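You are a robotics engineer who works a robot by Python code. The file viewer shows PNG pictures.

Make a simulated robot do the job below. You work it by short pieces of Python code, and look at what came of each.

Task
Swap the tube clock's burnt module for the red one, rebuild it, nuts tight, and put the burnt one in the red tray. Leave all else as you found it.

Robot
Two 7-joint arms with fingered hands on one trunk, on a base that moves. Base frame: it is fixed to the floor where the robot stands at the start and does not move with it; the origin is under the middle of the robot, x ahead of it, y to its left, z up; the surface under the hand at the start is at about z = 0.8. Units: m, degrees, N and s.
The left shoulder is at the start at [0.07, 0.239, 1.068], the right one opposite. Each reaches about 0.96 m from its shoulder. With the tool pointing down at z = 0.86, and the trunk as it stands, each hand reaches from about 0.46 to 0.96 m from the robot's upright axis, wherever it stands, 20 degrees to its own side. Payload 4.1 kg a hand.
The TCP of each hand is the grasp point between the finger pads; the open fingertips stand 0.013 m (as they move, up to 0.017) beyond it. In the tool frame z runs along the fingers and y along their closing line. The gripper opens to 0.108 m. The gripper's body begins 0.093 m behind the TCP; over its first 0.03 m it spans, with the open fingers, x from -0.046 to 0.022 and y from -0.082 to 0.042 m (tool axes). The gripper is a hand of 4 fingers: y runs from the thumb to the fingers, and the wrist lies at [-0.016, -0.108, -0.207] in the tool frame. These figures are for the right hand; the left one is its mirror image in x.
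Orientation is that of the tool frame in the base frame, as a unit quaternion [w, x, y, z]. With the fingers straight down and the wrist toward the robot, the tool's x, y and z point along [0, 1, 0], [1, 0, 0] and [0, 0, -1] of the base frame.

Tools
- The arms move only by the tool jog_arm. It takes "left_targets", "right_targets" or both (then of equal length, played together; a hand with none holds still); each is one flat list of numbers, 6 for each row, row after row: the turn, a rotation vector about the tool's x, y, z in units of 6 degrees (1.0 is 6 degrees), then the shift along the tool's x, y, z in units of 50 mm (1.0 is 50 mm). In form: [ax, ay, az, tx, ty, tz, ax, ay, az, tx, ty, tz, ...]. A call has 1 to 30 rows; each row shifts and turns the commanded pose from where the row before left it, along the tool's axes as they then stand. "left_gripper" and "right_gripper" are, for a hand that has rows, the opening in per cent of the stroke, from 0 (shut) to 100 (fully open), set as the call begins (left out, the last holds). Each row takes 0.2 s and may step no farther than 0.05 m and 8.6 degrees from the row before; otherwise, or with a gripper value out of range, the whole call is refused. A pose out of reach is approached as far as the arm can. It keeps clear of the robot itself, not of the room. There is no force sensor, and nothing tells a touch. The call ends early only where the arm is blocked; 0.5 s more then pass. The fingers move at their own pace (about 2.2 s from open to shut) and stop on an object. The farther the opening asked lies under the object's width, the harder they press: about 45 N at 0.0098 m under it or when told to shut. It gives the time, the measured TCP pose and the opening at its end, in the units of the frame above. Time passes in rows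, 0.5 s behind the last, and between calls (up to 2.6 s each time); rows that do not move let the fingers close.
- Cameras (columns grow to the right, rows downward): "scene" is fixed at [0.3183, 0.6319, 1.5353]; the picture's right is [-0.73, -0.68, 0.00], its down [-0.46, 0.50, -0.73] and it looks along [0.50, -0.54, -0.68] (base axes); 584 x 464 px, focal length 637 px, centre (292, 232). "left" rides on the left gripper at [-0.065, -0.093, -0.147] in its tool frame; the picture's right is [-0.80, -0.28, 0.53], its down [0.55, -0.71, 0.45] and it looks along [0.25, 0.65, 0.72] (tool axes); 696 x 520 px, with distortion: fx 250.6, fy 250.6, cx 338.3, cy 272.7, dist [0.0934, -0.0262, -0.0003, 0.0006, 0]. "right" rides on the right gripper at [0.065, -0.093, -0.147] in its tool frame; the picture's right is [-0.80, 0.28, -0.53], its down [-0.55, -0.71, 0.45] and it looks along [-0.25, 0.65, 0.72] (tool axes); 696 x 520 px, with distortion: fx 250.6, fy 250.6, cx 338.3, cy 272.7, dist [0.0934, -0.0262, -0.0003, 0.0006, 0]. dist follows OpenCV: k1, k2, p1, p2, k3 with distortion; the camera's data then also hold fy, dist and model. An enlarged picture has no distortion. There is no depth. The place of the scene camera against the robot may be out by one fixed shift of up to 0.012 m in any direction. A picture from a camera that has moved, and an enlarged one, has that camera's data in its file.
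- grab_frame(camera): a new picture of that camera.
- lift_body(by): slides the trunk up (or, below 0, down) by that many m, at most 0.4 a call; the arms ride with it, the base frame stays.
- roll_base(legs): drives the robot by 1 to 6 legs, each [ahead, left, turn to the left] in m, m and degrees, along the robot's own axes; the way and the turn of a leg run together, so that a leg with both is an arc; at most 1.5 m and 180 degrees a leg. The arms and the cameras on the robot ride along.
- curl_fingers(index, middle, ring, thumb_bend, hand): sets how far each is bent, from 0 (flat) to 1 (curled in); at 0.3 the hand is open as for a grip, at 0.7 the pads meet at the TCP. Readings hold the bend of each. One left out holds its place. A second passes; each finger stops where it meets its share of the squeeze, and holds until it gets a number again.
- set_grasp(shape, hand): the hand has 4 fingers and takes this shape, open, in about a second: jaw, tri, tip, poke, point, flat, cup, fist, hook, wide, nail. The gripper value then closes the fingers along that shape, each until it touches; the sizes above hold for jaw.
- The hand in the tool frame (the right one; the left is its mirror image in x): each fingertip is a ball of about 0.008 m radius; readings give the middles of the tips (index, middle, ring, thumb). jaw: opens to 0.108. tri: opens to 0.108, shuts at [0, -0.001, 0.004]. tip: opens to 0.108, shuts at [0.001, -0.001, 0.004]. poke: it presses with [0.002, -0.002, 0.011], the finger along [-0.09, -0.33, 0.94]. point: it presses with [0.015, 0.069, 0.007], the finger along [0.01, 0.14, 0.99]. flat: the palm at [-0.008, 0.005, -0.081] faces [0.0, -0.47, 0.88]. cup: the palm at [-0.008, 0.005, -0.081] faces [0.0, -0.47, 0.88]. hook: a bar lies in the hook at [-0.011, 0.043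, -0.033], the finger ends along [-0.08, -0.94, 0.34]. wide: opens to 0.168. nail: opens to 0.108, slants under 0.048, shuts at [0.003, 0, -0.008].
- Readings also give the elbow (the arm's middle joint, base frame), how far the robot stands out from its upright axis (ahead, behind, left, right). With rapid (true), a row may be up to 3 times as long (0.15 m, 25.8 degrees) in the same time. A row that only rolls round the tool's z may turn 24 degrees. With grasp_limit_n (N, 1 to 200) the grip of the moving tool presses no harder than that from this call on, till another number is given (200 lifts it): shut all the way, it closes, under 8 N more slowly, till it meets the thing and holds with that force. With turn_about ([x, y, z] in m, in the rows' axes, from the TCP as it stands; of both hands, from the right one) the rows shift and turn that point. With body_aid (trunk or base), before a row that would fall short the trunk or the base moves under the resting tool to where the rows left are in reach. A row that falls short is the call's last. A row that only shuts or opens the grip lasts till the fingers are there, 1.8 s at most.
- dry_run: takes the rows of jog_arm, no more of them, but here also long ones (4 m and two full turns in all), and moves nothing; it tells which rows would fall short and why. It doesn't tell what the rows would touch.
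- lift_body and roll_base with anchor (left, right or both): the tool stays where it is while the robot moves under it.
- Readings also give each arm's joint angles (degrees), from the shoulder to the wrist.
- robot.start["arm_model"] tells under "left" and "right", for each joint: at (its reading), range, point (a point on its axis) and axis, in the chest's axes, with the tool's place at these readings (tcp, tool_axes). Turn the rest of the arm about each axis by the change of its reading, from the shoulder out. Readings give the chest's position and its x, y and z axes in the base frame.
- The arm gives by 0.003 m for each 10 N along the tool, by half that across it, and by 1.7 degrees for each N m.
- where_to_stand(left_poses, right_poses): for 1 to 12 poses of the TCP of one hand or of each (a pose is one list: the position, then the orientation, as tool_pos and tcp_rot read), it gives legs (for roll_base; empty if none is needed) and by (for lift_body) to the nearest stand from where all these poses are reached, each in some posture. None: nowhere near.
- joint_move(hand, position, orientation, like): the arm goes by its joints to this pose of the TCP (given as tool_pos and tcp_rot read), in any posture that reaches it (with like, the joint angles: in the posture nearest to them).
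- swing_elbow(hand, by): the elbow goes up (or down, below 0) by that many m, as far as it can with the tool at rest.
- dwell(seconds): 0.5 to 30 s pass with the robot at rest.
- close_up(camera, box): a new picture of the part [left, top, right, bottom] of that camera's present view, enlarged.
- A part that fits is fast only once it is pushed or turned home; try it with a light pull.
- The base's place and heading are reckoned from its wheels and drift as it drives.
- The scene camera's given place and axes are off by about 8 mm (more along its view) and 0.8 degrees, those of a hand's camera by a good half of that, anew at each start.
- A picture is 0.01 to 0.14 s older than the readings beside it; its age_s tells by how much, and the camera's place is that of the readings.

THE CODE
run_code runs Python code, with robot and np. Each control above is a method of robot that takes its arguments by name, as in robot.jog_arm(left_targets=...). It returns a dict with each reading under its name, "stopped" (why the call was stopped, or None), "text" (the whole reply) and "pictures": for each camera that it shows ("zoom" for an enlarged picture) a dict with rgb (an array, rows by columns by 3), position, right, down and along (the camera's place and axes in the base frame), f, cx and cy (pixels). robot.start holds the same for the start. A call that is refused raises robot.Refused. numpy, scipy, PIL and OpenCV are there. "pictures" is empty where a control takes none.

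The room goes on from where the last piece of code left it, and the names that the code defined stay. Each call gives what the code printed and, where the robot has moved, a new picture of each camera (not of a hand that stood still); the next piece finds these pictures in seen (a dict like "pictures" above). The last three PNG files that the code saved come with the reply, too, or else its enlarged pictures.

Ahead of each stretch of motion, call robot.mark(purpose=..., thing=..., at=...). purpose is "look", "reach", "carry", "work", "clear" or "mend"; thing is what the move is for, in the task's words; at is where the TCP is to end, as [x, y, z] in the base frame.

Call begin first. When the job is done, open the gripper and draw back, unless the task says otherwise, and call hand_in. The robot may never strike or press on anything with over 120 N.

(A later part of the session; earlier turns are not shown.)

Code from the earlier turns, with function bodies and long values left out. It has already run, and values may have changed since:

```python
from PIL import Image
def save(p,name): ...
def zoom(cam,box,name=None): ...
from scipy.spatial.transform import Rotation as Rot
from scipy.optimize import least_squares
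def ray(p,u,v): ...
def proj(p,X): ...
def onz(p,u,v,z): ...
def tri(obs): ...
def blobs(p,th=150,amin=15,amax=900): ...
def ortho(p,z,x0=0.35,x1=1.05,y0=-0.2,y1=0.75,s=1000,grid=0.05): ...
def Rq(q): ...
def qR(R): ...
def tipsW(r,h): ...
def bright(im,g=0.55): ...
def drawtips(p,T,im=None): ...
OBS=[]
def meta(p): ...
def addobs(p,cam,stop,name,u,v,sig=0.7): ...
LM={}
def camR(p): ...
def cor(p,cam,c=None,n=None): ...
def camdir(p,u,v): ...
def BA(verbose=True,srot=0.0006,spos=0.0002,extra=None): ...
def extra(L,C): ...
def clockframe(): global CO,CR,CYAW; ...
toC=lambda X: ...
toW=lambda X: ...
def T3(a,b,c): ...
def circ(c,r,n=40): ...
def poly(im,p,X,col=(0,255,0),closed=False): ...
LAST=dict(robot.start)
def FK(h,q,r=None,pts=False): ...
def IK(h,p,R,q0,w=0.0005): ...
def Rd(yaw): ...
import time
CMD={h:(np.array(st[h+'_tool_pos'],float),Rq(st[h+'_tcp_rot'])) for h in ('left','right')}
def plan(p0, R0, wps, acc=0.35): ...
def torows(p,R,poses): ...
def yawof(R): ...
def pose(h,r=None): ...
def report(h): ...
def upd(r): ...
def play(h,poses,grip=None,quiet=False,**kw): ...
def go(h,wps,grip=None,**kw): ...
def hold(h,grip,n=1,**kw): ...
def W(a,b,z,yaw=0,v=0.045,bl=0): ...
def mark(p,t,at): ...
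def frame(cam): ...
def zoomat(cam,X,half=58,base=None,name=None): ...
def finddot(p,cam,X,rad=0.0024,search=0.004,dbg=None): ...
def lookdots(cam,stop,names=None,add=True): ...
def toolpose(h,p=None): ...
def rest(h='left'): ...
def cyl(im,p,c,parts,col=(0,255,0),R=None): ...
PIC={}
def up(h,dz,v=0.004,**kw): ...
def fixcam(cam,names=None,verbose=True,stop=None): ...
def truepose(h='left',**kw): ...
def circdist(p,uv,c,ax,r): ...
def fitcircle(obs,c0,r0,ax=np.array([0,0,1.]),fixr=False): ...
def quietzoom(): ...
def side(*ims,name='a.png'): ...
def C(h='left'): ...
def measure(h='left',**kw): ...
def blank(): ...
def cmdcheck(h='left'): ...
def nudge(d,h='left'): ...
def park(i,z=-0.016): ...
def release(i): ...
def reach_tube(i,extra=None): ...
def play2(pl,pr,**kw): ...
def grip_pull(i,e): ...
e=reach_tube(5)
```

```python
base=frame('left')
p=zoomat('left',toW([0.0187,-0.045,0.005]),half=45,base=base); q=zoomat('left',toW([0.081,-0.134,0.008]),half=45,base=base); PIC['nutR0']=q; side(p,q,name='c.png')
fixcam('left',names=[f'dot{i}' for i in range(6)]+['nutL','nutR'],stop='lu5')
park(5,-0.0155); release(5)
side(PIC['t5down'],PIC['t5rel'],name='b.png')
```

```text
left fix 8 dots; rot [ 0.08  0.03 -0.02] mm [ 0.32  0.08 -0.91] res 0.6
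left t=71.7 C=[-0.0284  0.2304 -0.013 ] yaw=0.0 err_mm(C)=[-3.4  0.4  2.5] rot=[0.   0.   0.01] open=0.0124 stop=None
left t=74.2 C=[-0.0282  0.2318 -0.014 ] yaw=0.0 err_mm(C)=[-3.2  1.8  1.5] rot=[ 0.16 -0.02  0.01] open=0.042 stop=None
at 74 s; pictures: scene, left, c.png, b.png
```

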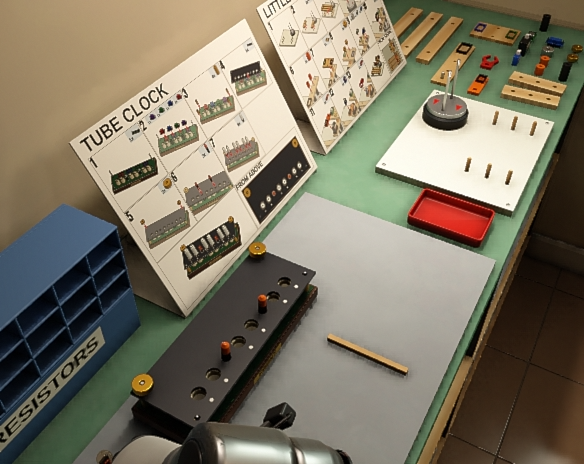

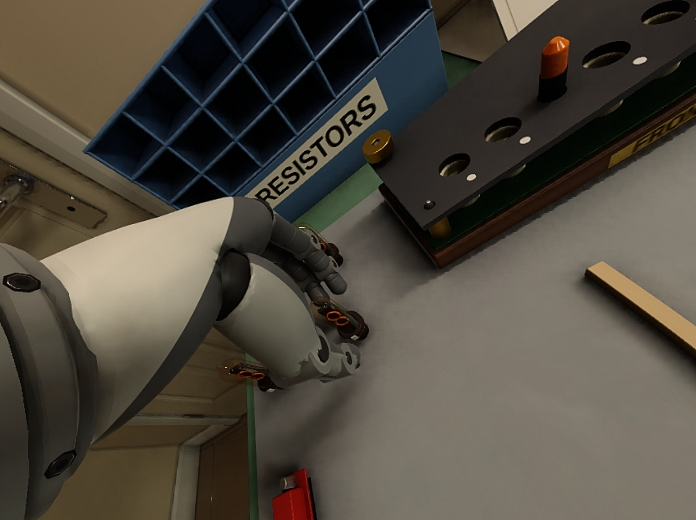

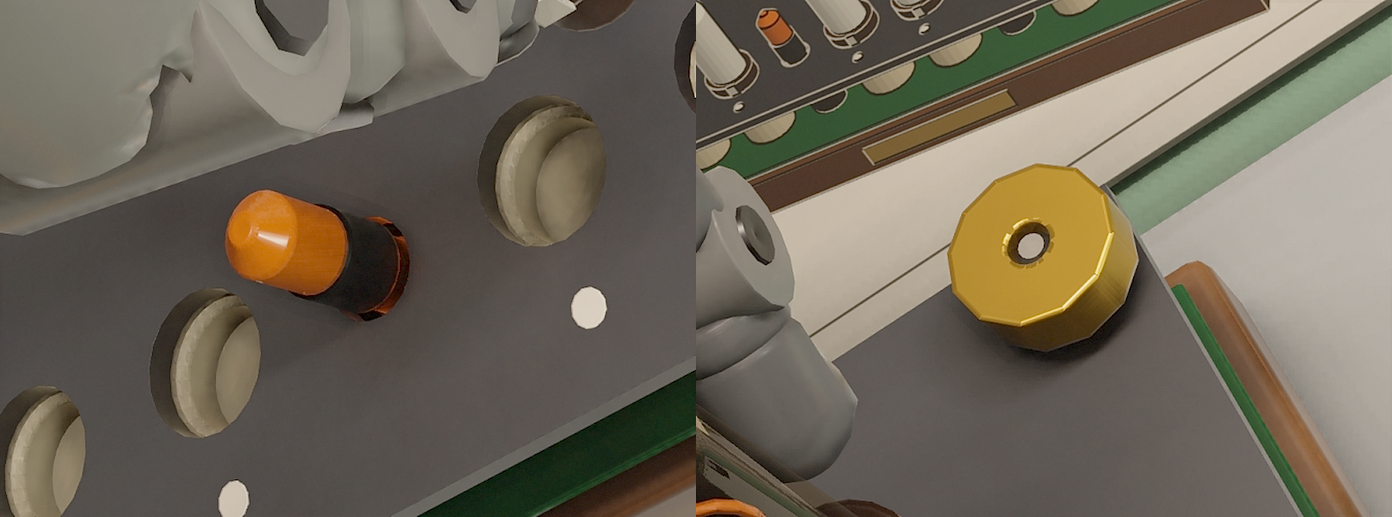

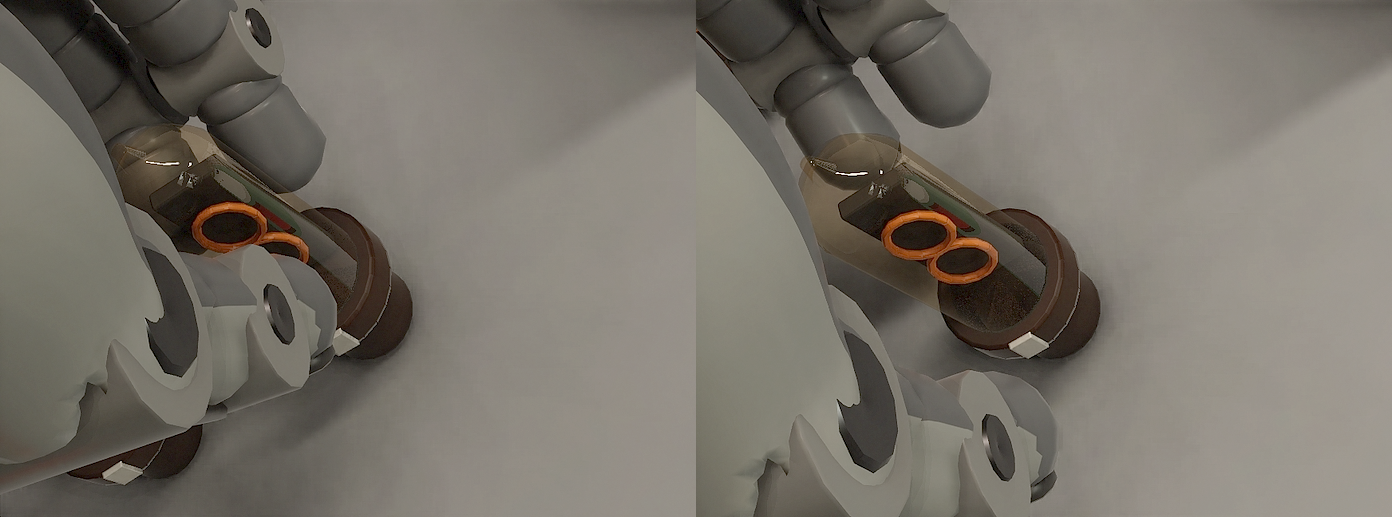

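```python
PIC['t5rel']=zoom('left',[290,270,426,372])
NUT={'L':toC(LM['nutL']),'R':toC(LM['nutR'])}; print(NUT)
NY=0.002
def nutpose(c,z,yaw,v=0.045,bl=0,off=None):
    R=Rd(np.degrees(CYAW)+yaw); off=np.array([0.0003,NY,0]) if off is None else off
    return (toW([c[0],c[1],z])-R@off,R,v,bl)
c=C(); n=NUT['L']
poses=plan(*CMD['left'],[W(c[0],c[1],0.06,bl=0.025),nutpose(n,0.065,-80,bl=0.02),nutpose(n,0.028,-80,v=0.025)])
turn=[nutpose(n,0.013,y)[:2] for y in np.linspace(-80,80,5)]
print(len(poses),robot.dry_run(left_targets=torows(*CMD['left'],poses+turn))['text'])
mark('reach','left nut',toW([n[0],n[1],0.013]))
play('left',poses,grip=42)
e=measure(names=[f'dot{i}' for i in range(6)]+['nutL','nutR'],stop='ln0')
p=zoom('left',[290,270,426,372]); side(p)
```

```text
{'L': array([0.0808, 0.1338, 0.0129]), 'R': array([ 0.0806, -0.1335,  0.0129])}
15 every row is in reach
left fingertips at the last pose, as now bent (base frame): [[0.744, 0.461, 0.875], [0.725, 0.46, 0.875], [0.71, 0.422, 0.939], [0.737, 0.404, 0.876]]
left t=77.6 C=[0.0792 0.1366 0.0312] yaw=-80.0 err_mm(C)=[-0.9  0.9  3.2] rot=[-0.23  0.12 -0.03] open=0.046 stop=None
left fix 7 dots; rot [ 0.04 -0.03 -0.14] mm [ 0.86  1.65 -1.74] res 0.9
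true C=[0.0802 0.1363 0.0305] err_mm=[0.05 0.61 2.46] rot=[-0.2  -0.01 -0.2 ]
at 78 s; pictures: scene, left, a.png
```

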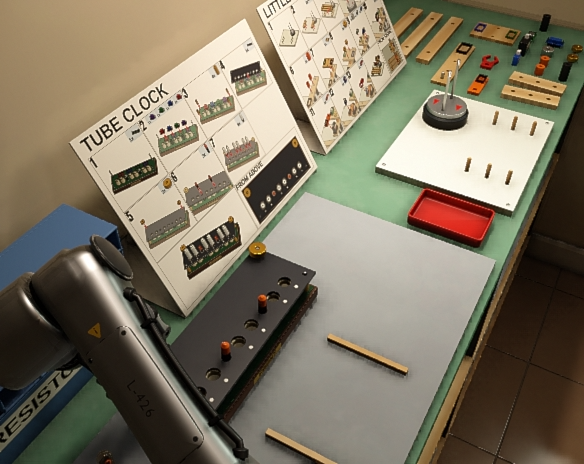

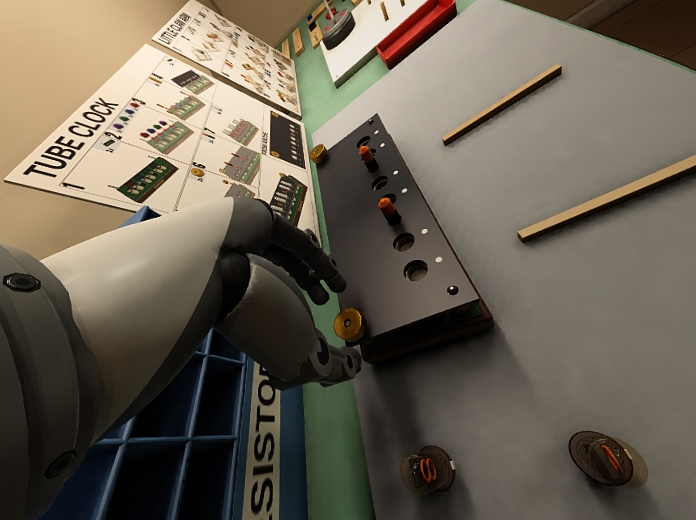

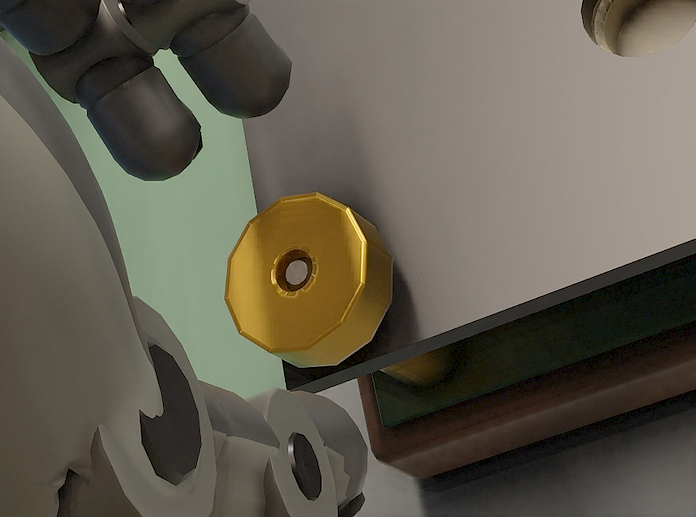

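```python
from scipy.sparse import lil_matrix
t0=time.time()
OBS[:]=[o for o in OBS if o[2]!='lg2']
sd=BA(extra=extra,spos=0.0006,srot=0.001); clockframe(); print(CO,np.degrees(CYAW),time.time()-t0)
for k in LM: print(k,toC(LM[k]),end='; ')
print()
NAMES=[f'dot{i}' for i in range(6)]+['nutL','nutR']
e=measure(names=NAMES); nn=fixcam('left',names=NAMES)
c=cor(p,'left',n=nn)
top=[(318,193),(350,205),(367,240),(364,283),(342,328),(308,352),(272,352),(241,334),(224,297),(229,255),(252,216),(283,197)]
bot=[(393,255),(391,304),(372,341),(341,365),(303,367)]
n=toC(LM['nutL'])
def fitz(c,pts,ab,r=None):
    f=lambda x:[circdist(c,uv,toW([ab[0],ab[1],x[0]]),np.array([0,0,1.]),x[1] if r is None else r) for uv in pts]
    s=least_squares(f,[0.01,0.013],x_scale=0.001); return s.x,np.abs(s.fun).max()
print(fitz(c,top,n)); print(fitz(c,bot,n,0.0133))
```

```text
scene rot deg [-0.04 -0.06 -0.71] t mm [ 6.26  1.17 -9.07] sd [0.2  0.19 0.16] [3.06 3.13 1.76]
left rot deg [-0.    0.14 -0.07] t mm [ 0.38  2.6  -4.01] sd [0.08 0.07 0.08] [0.54 0.52 0.77]
right rot deg [-0.03  0.24  0.28] t mm [-2.34 -5.53 -3.46] sd [0.16 0.14 0.1 ] [0.84 0.86 1.11]
rms 0.4293425287217454 tips [0.7 1.4 1.1 1.3 0.7 0.7] ex [ 0.1  0.  -0.   0.1 -0.1 -0.2  0.   0.  -0.   0.   0.  -0.1]
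worst [('l0', 'nutL', np.float64(1.2)), ('r0', 'st1', np.float64(1.2)), ('s', 'dot0', np.float64(0.8)), ('s', 'pinR', np.float64(0.8)), ('s', 'dot1', np.float64(0.8))]
[0.6915 0.2848 0.8657] 14.096274708517317 1.3403422832489014
cornFR [-0.0112 -0.1452  0.    ]; dot0 [0.     0.1058 0.    ]; dot1 [0.     0.0739 0.    ]; dot2 [-0.     0.016 -0.   ]; dot3 [-0.    -0.016  0.   ]; dot4 [-0.     -0.0738 -0.    ]; dot5 [ 0.     -0.1058 -0.    ]; lamp1 [0.0188 0.0439 0.0291]; lamp2 [ 0.0183 -0.0449  0.0294]; matc [-0.2279 -0.3593 -0.0569]; nutL [0.081  0.1338 0.0126]; nutR [ 0.0809 -0.1337  0.0126]; pinR [ 0.0007 -0.1336  0.0023]; st1 [-0.0648 -0.0886 -0.0481]; st2 [-0.0644 -0.0813 -0.0481]; st3 [-0.1832 -0.0891 -0.0481]; st4 [-0.1835 -0.0815 -0.0481]; 
left fix 7 dots; rot [ 0.04  0.   -0.08] mm [ 0.21  0.43 -1.2 ] res 0.6
true C=[0.0804 0.1353 0.03  ] err_mm=[-0.88 -0.33  2.94] rot=[-0.2   0.02 -0.15]
left fix 7 dots; rot [ 0.04  0.   -0.08] mm [ 0.22  0.43 -1.2 ] res 0.6
(array([0.0133, 0.013 ]), np.float64(0.00032974828365146217))
(array([0.0049, 0.013 ]), np.float64(0.00044858188268408916))
at 78 s; pictures: 389_zoom.png, 390_zoom.png, 391_zoom.png
```

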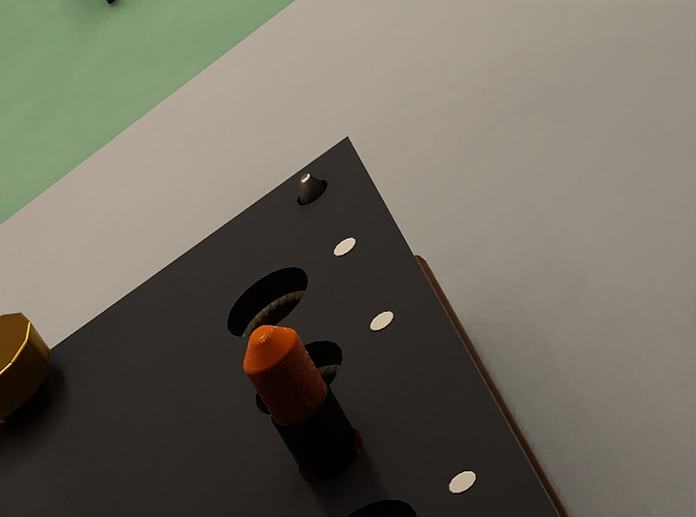

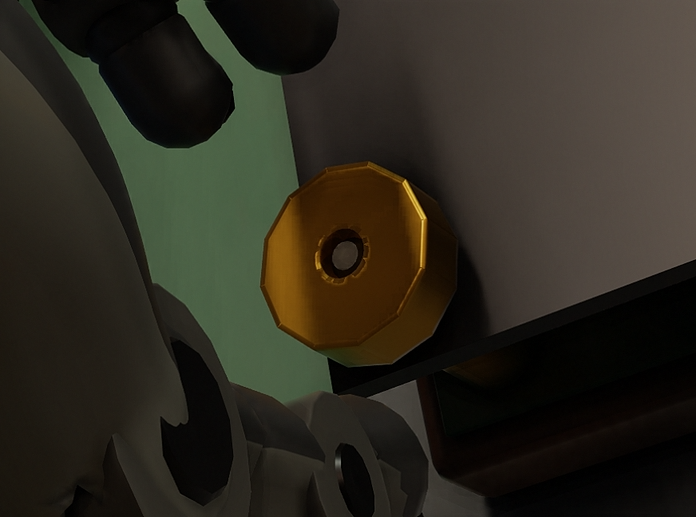

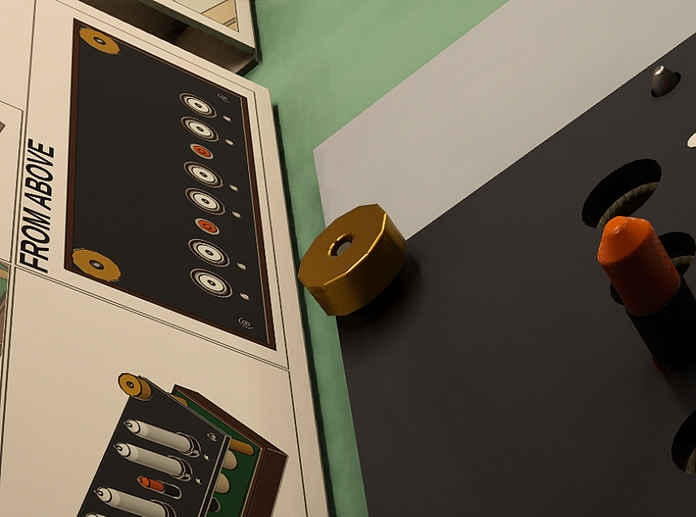

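```python
NUT={'L':toC(LM['nutL']),'R':toC(LM['nutR'])}; n=NUT['L']
def shifted(w,e): return (w[0]-CR@np.asarray(e),)+tuple(w[1:])
go('left',[shifted(nutpose(n,0.0135,-80,v=0.015),[e[0],e[1],0.0018])])
e=measure(names=NAMES,stop='ln1')
want=nutpose(n,0.0135,-80)[0]; d=(want-CMD['left'][0])@CR-e; print('needed',d)
p=zoom('left',[290,270,426,372]); side(p)
```

```text
left t=78.3 C=[0.0807 0.1374 0.014 ] yaw=-80.0 err_mm(C)=[-0.4  1.3  2.3] rot=[-0.11  0.    0.03] open=0.046 stop=None
left fix 7 dots; rot [ 0.09  0.   -0.22] mm [ 0.03  0.06 -0.28] res 0.5
true C=[0.0797 0.1363 0.0145] err_mm=[-1.53  0.24  2.77] rot=[-0.1   0.07 -0.13]
needed [ 0.0007 -0.0006 -0.001 ]
at 78 s; pictures: scene, left, a.png
```

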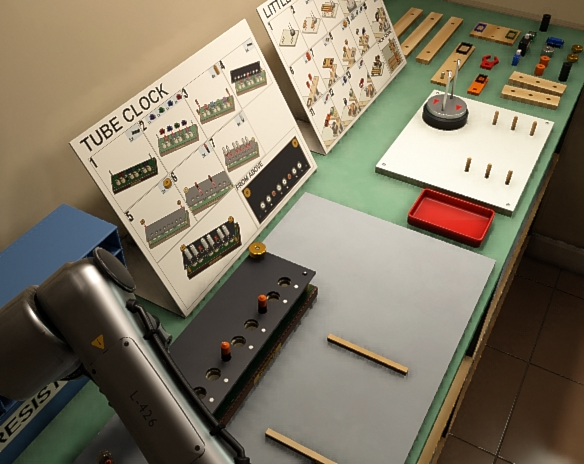

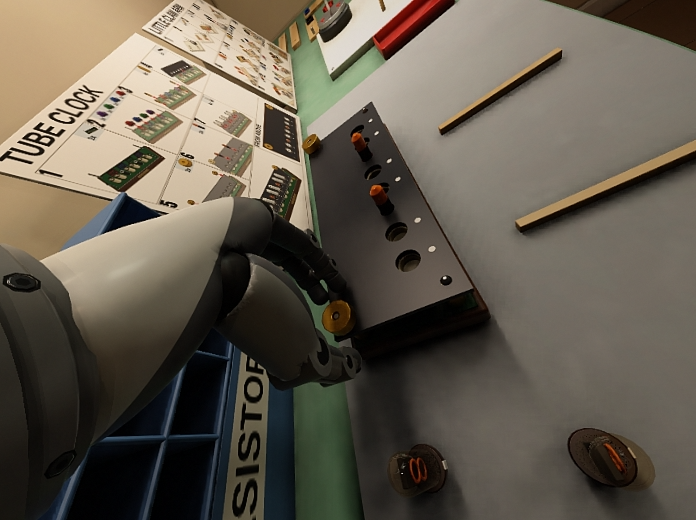

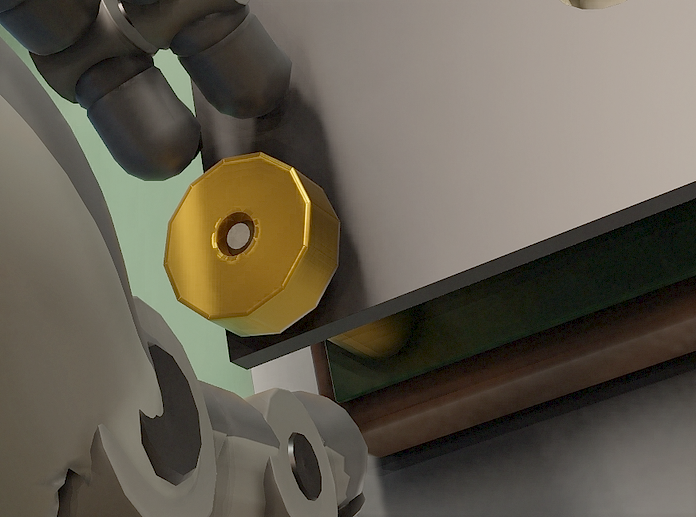

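```python
mark('work','left nut',toW([n[0],n[1],0.014]))
play('left',[nudge(d)],grip=33,grasp_limit_n=25)
hold('left',0,grasp_limit_n=25); print(LAST['left_fingertips'])
p0=zoom('left',[290,270,426,372])
def spin(y0,y1,dz=0,step=12,dxy=(0,0),off=None,h='left'):
    p,R=CMD[h]; off=np.array([0.0003,NY,0]) if off is None else off; c=p+R@off
    N=max(2,int(np.ceil(abs(y1-y0)/step))+1); w=np.ones(N); w[0]=w[-1]=0.5; s=np.cumsum(w)/w.sum(); out=[]
    for t in s:
        RR=Rot.from_euler('z',(y1-y0)*t,degrees=True).as_matrix()@R
        out.append((c+CR@np.array([dxy[0],dxy[1],dz])*t-RR@off,RR))
    return out
play('left',spin(-80,-32,0.0002,step=8)); print(LAST['left_fingertips'])
p1=zoom('left',[290,270,426,372]); side(p0,p1)
lookdots('scene','x',add=False); e=measure(names=NAMES)
```

```text
left t=79.0 C=[0.0792 0.1352 0.0134] yaw=-80.0 err_mm(C)=[-2.7 -0.3  2.7] rot=[-0.11  0.    0.03] open=0.0393 stop=None
left t=80.5 C=[0.079  0.1351 0.0129] yaw=-80.0 err_mm(C)=[-2.8 -0.4  2.2] rot=[-0.11  0.    0.03] open=0.0182 stop=None
[[-0.0104, 0.0161, 0.0035], [0.0103, 0.0174, 0.0034], [0.0273, -0.006, -0.0654], [-0.0003, -0.0161, 0.0039]]
left t=82.4 C=[0.0794 0.1367 0.0119] yaw=-31.7 err_mm(C)=[-1.2  2.3  1. ] rot=[-0.11 -0.04  0.34] open=0.0139 stop=None
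[[-0.0088, 0.0135, 0.0035], [0.0099, 0.0124, 0.003], [0.0271, -0.0041, -0.071], [0.0002, -0.0138, 0.0021]]
dot0 not found
dot1 not found
dot2 not found
dot3 1.06 [0.15 0.  ] | dot4 1.07 [0.16 0.06] | dot5 1.09 [0.16 0.09] | nutL not found
nutR 1.1 [0.18 0.13] | 
left fix 8 dots; rot [-0.02  0.01  0.01] mm [-0.66 -0.83 -0.94] res 0.2
true C=[0.0793 0.1345 0.013 ] err_mm=[-1.36  0.15  2.09] rot=[-0.05 -0.03  0.27]
at 82 s; pictures: scene, left, a.png
```

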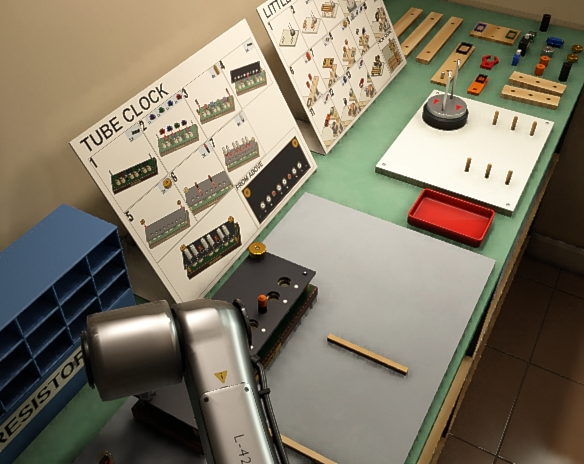

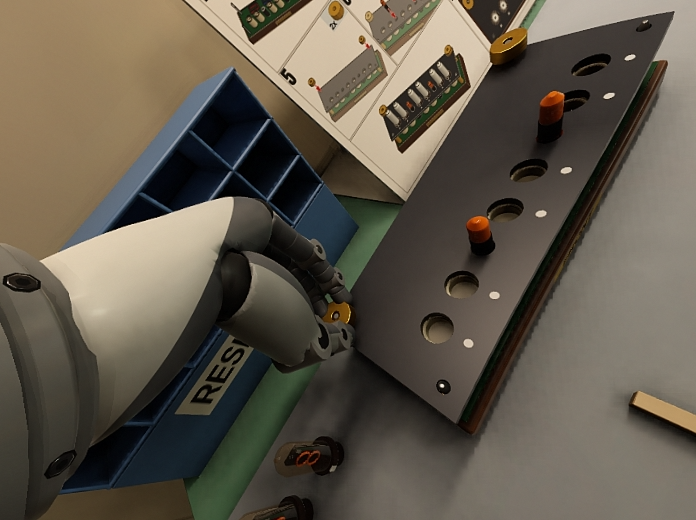

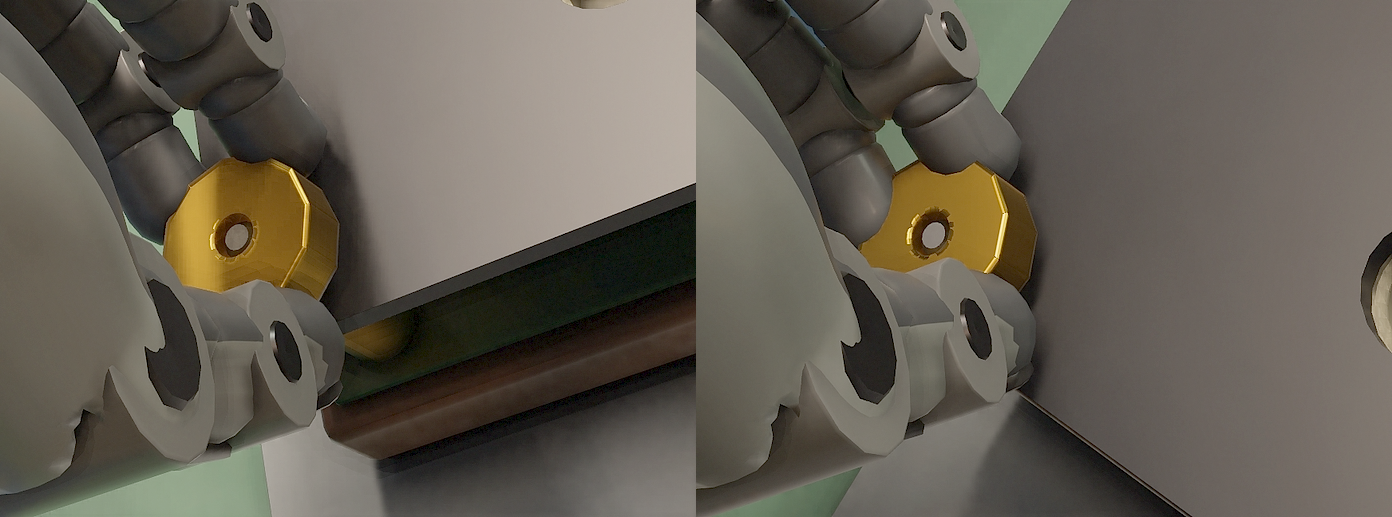

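```python
play('left',spin(-32,80,0.0005,step=8.5),grasp_limit_n=12); print(LAST['left_fingertips'])
p2=zoom('left',[290,270,426,372]); side(p1,p2)
lookdots('scene','x',add=False); e=measure(names=NAMES); rest()
p=zoomat('right',toW([n[0],n[1],0.01]),half=45); q=zoomat('scene',toW([n[0],n[1],0.01]),half=40); save(q,'b.png')
```

```text
left t=85.9 C=[0.0817 0.1316 0.0133] yaw=80.1 err_mm(C)=[-0.8  0.   1.9] rot=[ 0.18 -0.27  0.15] open=0.0154 stop=None
[[-0.0088, 0.0135, 0.0035], [0.0088, 0.0148, 0.0048], [0.0271, -0.0041, -0.071], [-0.0004, -0.0152, 0.0027]]
dot0 1.04 [ 0.21 -0.08] | dot1 1.05 [ 0.19 -0.1 ] | dot2 not found
dot3 not found
dot4 not found
dot5 not found
nutL not found
nutR not found

left fix 2 dots; rot [ 0.01 -0.01 -0.  ] mm [ 0.5   0.27 -0.17] res 0.2
true C=[0.0816 0.1321 0.0139] err_mm=[-0.81  0.5   2.43] rot=[ 0.28 -0.34  0.09]
rest C=[0.081  0.1319 0.014 ] err_mm=[-1.4   0.34  2.6 ] rot=[ 0.28 -0.32  0.09]
at 86 s; pictures: scene, left, a.png, b.png
```

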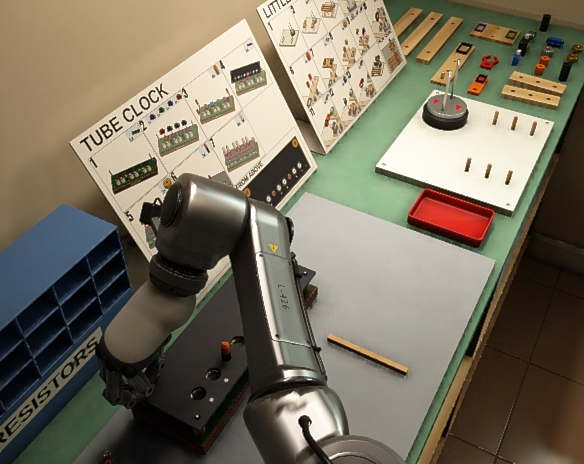

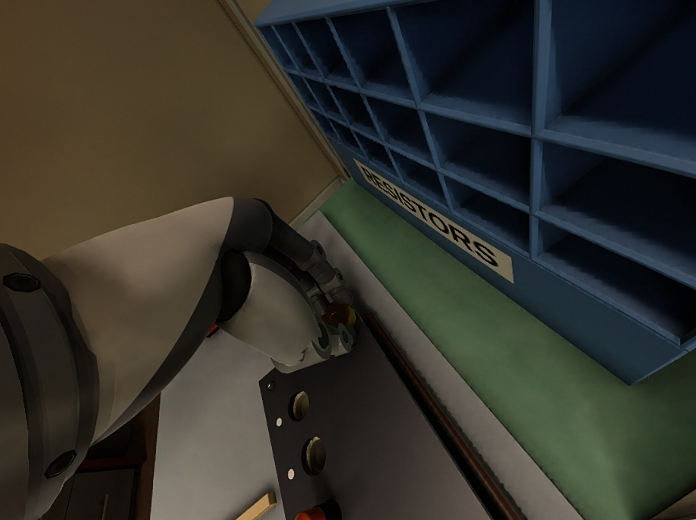

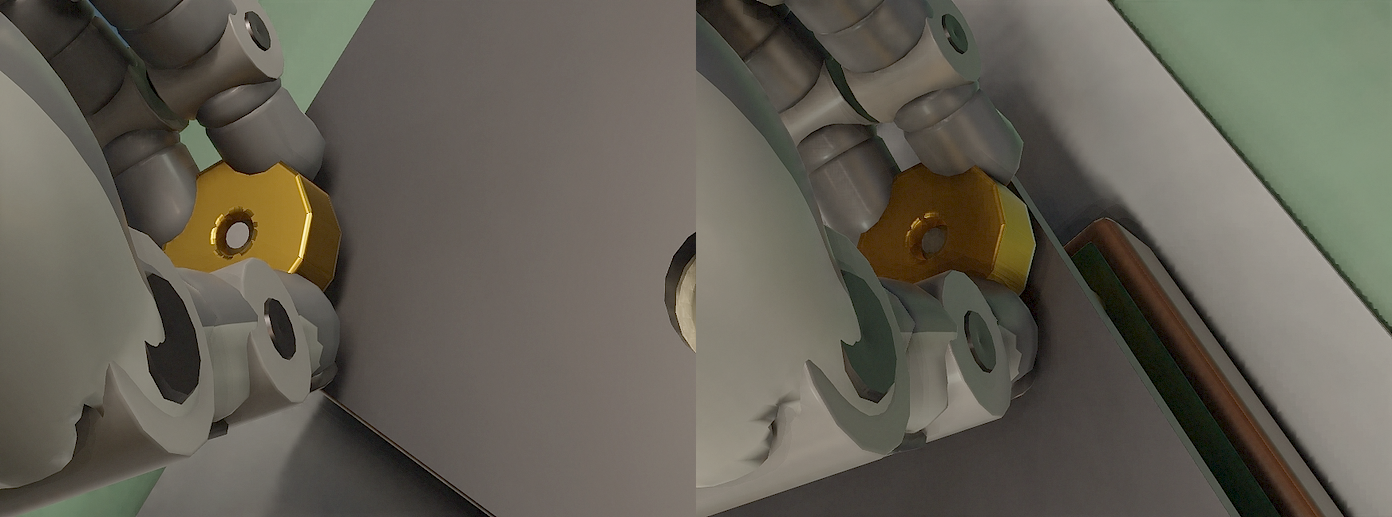

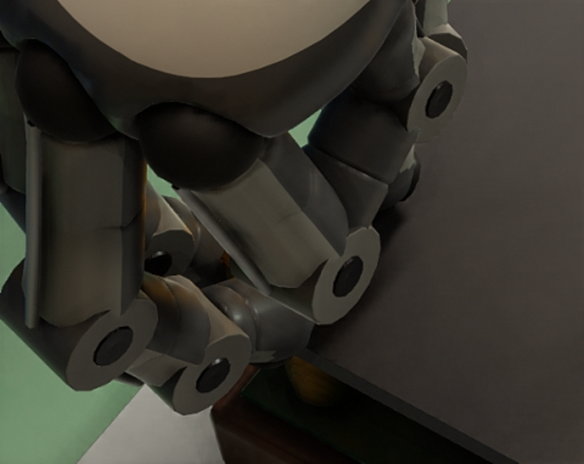

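```python
up('left',0.0025,v=0.003); print(LAST['left_fingertips'])
p3=zoom('left',[290,270,426,372]); side(p2,p3)
lookdots('scene','x',add=False,names=['dot0','dot1']); e=measure(names=NAMES)
```

```text
left t=86.7 C=[0.0822 0.1304 0.0133] yaw=80.1 err_mm(C)=[-0.2 -1.2 -0.6] rot=[ 0.06 -0.25  0.15] open=0.0154 stop=None
[[-0.0088, 0.0135, 0.0035], [0.0088, 0.0148, 0.0048], [0.0271, -0.0041, -0.071], [0.0004, -0.0147, 0.002]]
dot0 1.03 [ 1.44 -0.09] | dot1 1.05 [ 1.3  -0.03] | 
left fix 2 dots; rot [0.01 0.01 0.03] mm [-0.45 -0.21 -0.29] res 0.7
true C=[0.0818 0.1316 0.0145] err_mm=[-0.6  -0.01  0.55] rot=[ 0.25 -0.21  0.16]
at 87 s; pictures: scene, a.png
```

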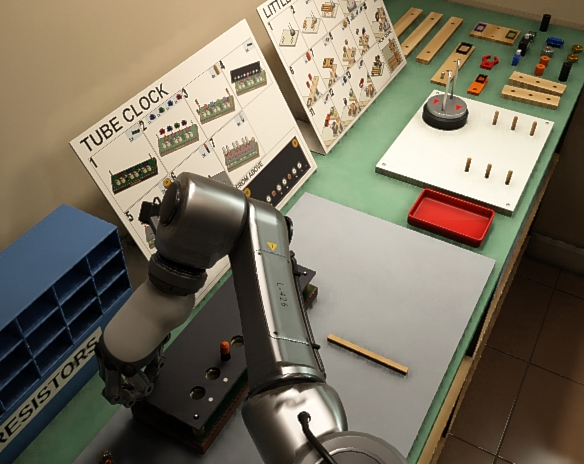

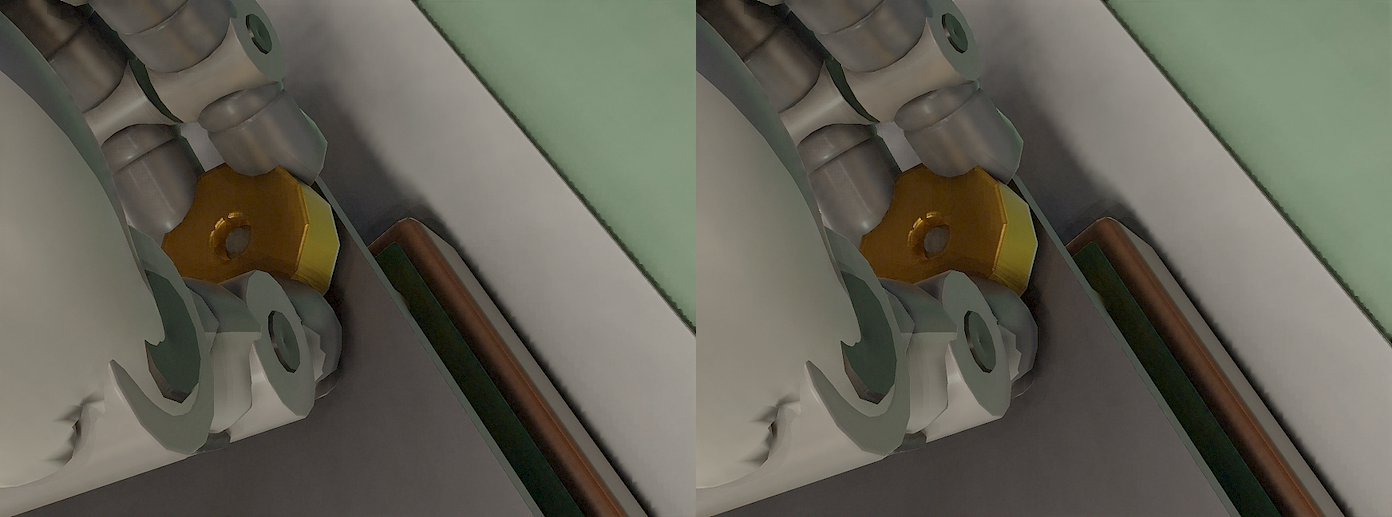

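```python
def spin_to(c,z,y0,y1,step=12,e=np.zeros(3),arc=0.0):
    # from the present commanded pose to the nut pose at yaw y1
    p,R=CMD['left']; off=np.array([0.0003,NY,0]); cur=p+R@off; tgt=toW([c[0],c[1],z])-CR@e
    N=max(2,int(np.ceil(abs(y1-y0)/step))+1); w=np.ones(N); w[0]=w[-1]=0.5; s=np.cumsum(w)/w.sum(); out=[]
    for t in s:
        RR=Rd(np.degrees(CYAW)+y0+(y1-y0)*t); out.append((cur+(tgt-cur)*t+np.array([0,0,arc*np.sin(np.pi*t)])-RR@off,RR))
    return out
play('left',[nudge([0,0,-0.0018])],grip=36)
hold('left',36)
poses=spin_to(n,0.0145,80,-80,step=8.5,e=np.array([-0.0015,0,0.002]),arc=0.002)
try:
    rows=[]
    for k in [10,20,20,20,20,20,20,20,10]: rows+=[0,0,k/6,0,0,0]
    print(robot.dry_run(left_targets=rows)['text'])
except Exception as ex: print(ex)
```

```text
left t=87.4 C=[0.0815 0.13   0.0131] yaw=80.1 err_mm(C)=[-1.  -1.6  1. ] rot=[ 0.22 -0.05  0.15] open=0.0177 stop=None
left t=88.3 C=[0.0814 0.1295 0.0131] yaw=79.9 err_mm(C)=[-1.  -2.1  1. ] rot=[ 0.05  0.22 -0.08] open=0.0391 stop=None
every row is in reach
left fingertips at the last pose, as now bent (base frame): [[0.741, 0.404, 0.873], [0.758, 0.412, 0.873], [0.76, 0.45, 0.938], [0.729, 0.458, 0.875]]
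at 88 s; pictures: scene, left
```

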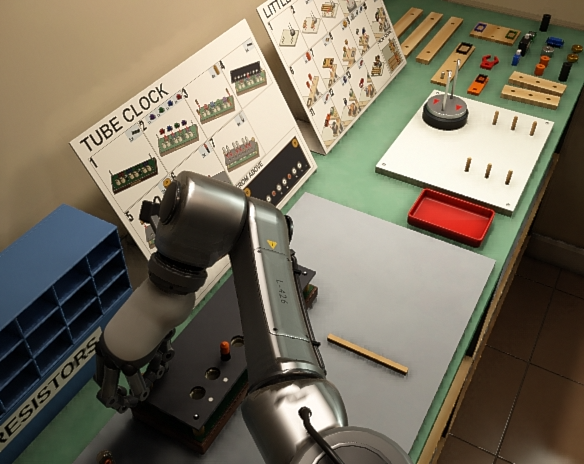

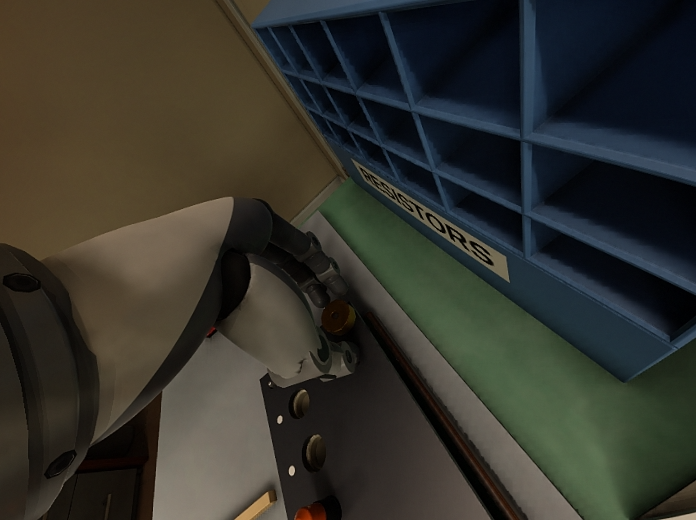

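```python
def rewind(c,z,y0,y1,e,step=16,lift=0.002):
    p,R=CMD['left']; sg=np.sign(y1-y0); yw=np.degrees(CYAW); tgt=shifted(nutpose(c,z,y1),e)[0]
    mid=toW([c[0],c[1],z+lift])-CR@np.asarray(e); out=[(mid,Rd(yw+y0+sg*6))]
    span=abs(y1-y0)-6-12; N=int(np.ceil(span/step))
    for k in range(1,N+1): out.append((mid,Rd(yw+y0+sg*(6+span*k/N))))
    out+=[(mid+(tgt-mid)*0.65,Rd(yw+y1-sg*4)),(tgt,Rd(yw+y1))]
    return out
def play_exact(poses,grip=None,**kw):
    rows=np.array(torows(*CMD['left'],poses)); rows[np.abs(rows)<1e-9]=0
    a={} if grip is None else {'left_gripper':float(grip)}
    r=upd(robot.jog_arm(left_targets=[float(x) for x in rows],**a,**kw)); CMD['left']=poses[-1]; report('left')
    if r['stopped'] or 'short' in r['text']: print(r['text']); raise RuntimeError('stopped')
def regrip(c,z,yaw,force,stop=None):
    e=measure(names=[f'dot{i}' for i in range(6)],stop=stop)
    d=(nutpose(c,z,yaw)[0]-CMD['left'][0])@CR-e; print('needed',d)
    PIC['nutopen']=zoom('left',[290,270,426,372])
    if np.abs(d).max()>0.0009: play('left',[nudge(d)],grip=28,grasp_limit_n=force)
    hold('left',0,grasp_limit_n=force)
play_exact(rewind(n,0.0145,80,-80,[-0.0015,0,0.002]))
lookdots('scene','x',add=False)
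regrip(n,0.0145,-80,12)
play('left',spin(-80,80,0.001,step=8.5)); print(LAST['left_fingertips'])
p4=zoom('left',[290,270,426,372]); side(PIC['nutopen'],p4)
lookdots('scene','x',add=False,names=['dot0','dot1']); e=measure(names=NAMES)
```

```text
left t=91.2 C=[0.0813 0.1355 0.0145] yaw=-80.2 err_mm(C)=[-0.5 -0.3  2. ] rot=[ 0.34 -0.24 -0.19] open=0.0388 stop=None
dot0 1.03 [ 1.44 -0.09] | dot1 1.04 [ 1.29 -0.04] | dot2 1.05 [ 0.95 -0.01] | dot3 1.06 [ 0.8  -0.01] | dot4 1.06 [0.47 0.04] | dot5 1.06 [0.31 0.09] | nutL not found
nutR 1.12 [ 0.09 -0.25] | 
left fix 6 dots; rot [0.1  0.04 0.23] mm [-0.74 -0.19 -0.96] res 0.8
true C=[0.0794 0.1355 0.0139] err_mm=[-2.43 -0.26  1.42] rot=[ 0.19 -0.18  0.03]
needed [0.0009 0.0003 0.0006]
left t=91.8 C=[0.0816 0.1363 0.013 ] yaw=-80.0 err_mm(C)=[-1.1  0.3 -0.1] rot=[-0.12 -0.11  0.03] open=0.031 stop=None
left t=93.1 C=[0.0835 0.1346 0.0136] yaw=-80.0 err_mm(C)=[ 0.7 -1.4  0.5] rot=[-0.12 -0.11  0.03] open=0.0175 stop=None
left t=97.6 C=[0.0822 0.1315 0.0133] yaw=80.0 err_mm(C)=[-1.2 -0.5 -0.8] rot=[ 0.22 -0.05  0.03] open=0.0177 stop=None
[[-0.0086, 0.0174, 0.0046], [0.0086, 0.0143, 0.0034], [0.0269, -0.0054, -0.0708], [0.0, -0.0172, 0.003]]
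dot0 1.05 [2.6  0.13] | dot1 1.04 [2.27 0.16] | 
left fix 2 dots; rot [0.   0.01 0.05] mm [-0.56 -0.75 -0.49] res 1.2
true C=[0.0808 0.1322 0.0146] err_mm=[-2.54  0.18  0.52] rot=[0.35 0.07 0.11]
at 98 s; pictures: scene, left, a.png
```

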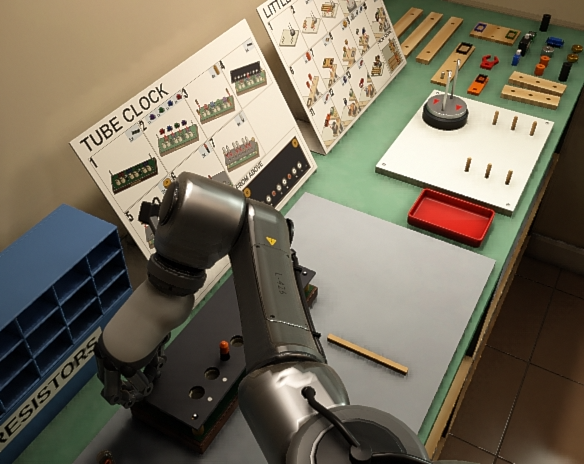

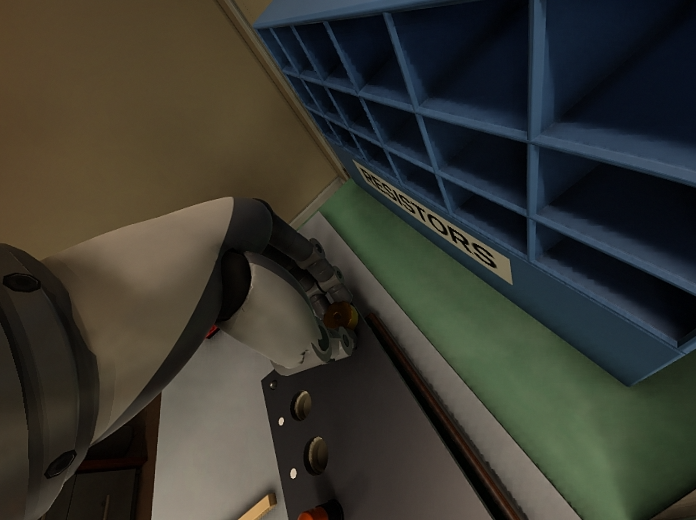

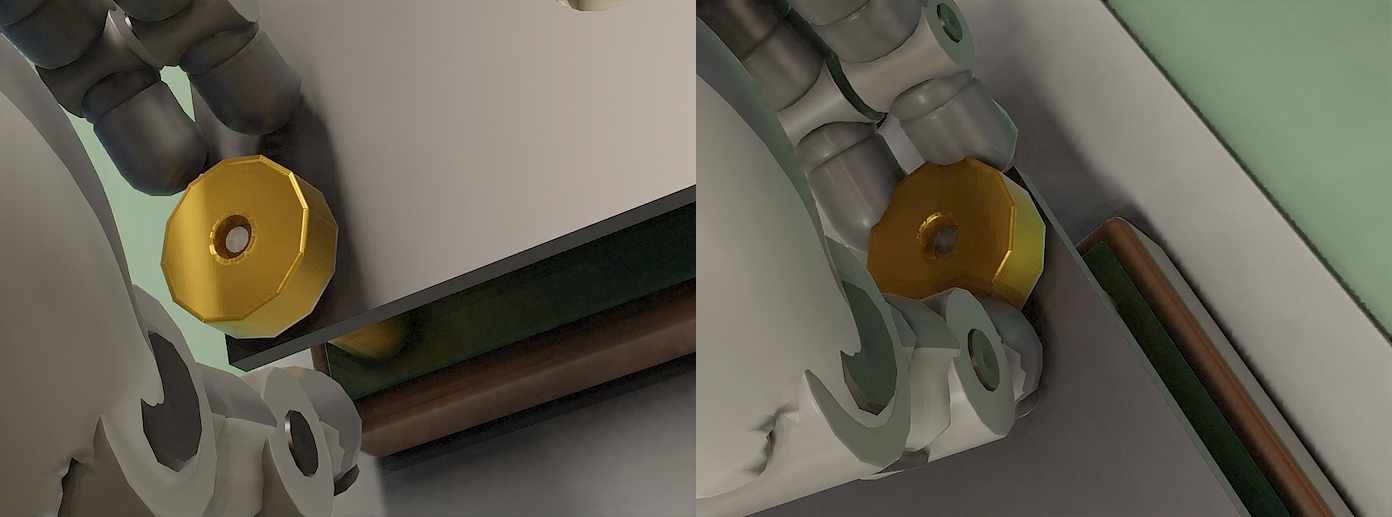

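```python
MODEL={k:toC(LM[k]) for k in LM if k.startswith(('dot','nut','lamp','pin','corn'))}
CO0,CR0,CYAW0=CO.copy(),CR.copy(),CYAW
def setclock(o,yaw):
    global CO,CR,CYAW
    CO=np.array(o,float); CYAW=float(yaw); CR=Rot.from_euler('z',CYAW).as_matrix()
    for k in MODEL: LM[k]=toW(MODEL[k])
def getdots(cam,names):
    base=frame(cam); ob=[]; H,Wd=base['rgb'].shape[:2]; cb=cor(base,cam)
    for n in names:
        uv=proj(cb,LM[n]); dd=LM[n]-cb['position']
        if not(5<uv[0]<Wd-5 and 5<uv[1]<H-5) or dd@cb['along']<0.45*np.linalg.norm(dd): continue
        p=zoomat(cam,LM[n],base=base,half=58 if cam!='scene' else 48); b=finddot(p,cam,LM[n],rad=0.0024 if n.startswith('dot') else 0.0019,search=0.006)
        if b is not None: ob.append((p,cam,n,b[0]))
    return ob
DOTS=[f'dot{i}' for i in range(6)]
def track(names=DOTS,verbose=True,sp=0.002):
    # clock pose on the mat and the true pose of the left hand, together
    ob=getdots('left',names)+getdots('scene',names); o0,y0=CO.copy(),CYAW
    def f(x):
        R=Rot.from_euler('z',y0+x[2]).as_matrix(); o=o0+[x[0],x[1],0]; rs=[]
        for p,cam,n,uv in ob:
            oo,d=ray(cor(p,cam,n=x[3:] if cam=='left' else None),*uv); rs.append(np.cross(R@MODEL[n]+o-oo,d)/(0.00008 if cam=='left' else 0.0002))
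        return np.concatenate(rs+[x[:2]/sp,[x[2]/(sp/0.15)],x[3:6]/0.001,x[6:]/0.0007])
    s=least_squares(f,np.zeros(9),x_scale=0.001,loss='soft_l1',f_scale=2); x=s.x
    setclock(o0+[x[0],x[1],0],y0+x[2]); n=x[3:]
    fr=frame('left'); p,R=toolpose('left',fr); c=fr['position']; Rn=Rot.from_rotvec(n[:3]).as_matrix(); p=c+n[3:]+Rn@(p-c); R=Rn@R
    e=(p-CMD['left'][0])@CR; global TRUE; TRUE=(p,R,n)
    if verbose: print(f"track L{sum(o[1]=='left' for o in ob)} S{sum(o[1]=='scene' for o in ob)} res={np.abs(s.fun[:-9]).max() if ob else 0:.1f} clock shift={((CO-CO0)@CR0*1e3).round(1)[:2]} yaw={np.degrees(CYAW-CYAW0):.2f} | true C={toC(p)} yaw={yawof(R)-np.degrees(CYAW):.2f} err={(e*1e3).round(1)} cam n={(n[3:]*1e3).round(1)}")
    return e
e=track()
up('left',0.003,v=0.003); print(LAST['left_fingertips'])
p5=zoom('left',[290,270,426,372]); e=track(); side(p4,p5)
```

```text
track L2 S2 res=0.3 clock shift=[1.5 0.1] yaw=-0.54 | true C=[0.0802 0.133  0.0143] yaw=80.59 err=[-0.4  0.4  0.2] cam n=[ 1.3 -0.1 -0.7]
left t=98.3 C=[0.0806 0.1315 0.0161] yaw=80.5 err_mm(C)=[ 0.  -1.2 -1. ] rot=[ 0.11 -0.02 -0.08] open=0.0177 stop=None
[[-0.0086, 0.0174, 0.0046], [0.0086, 0.0143, 0.0034], [0.0269, -0.0054, -0.0708], [0.0, -0.0172, 0.003]]
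track L2 S2 res=0.4 clock shift=[ 2.9 -0.2] yaw=-0.91 | true C=[0.0795 0.1331 0.0151] yaw=80.77 err=[ 1.2 -0.4 -2. ] cam n=[ 0.8 -0.6 -0.4]
at 98 s; pictures: scene, a.png
```

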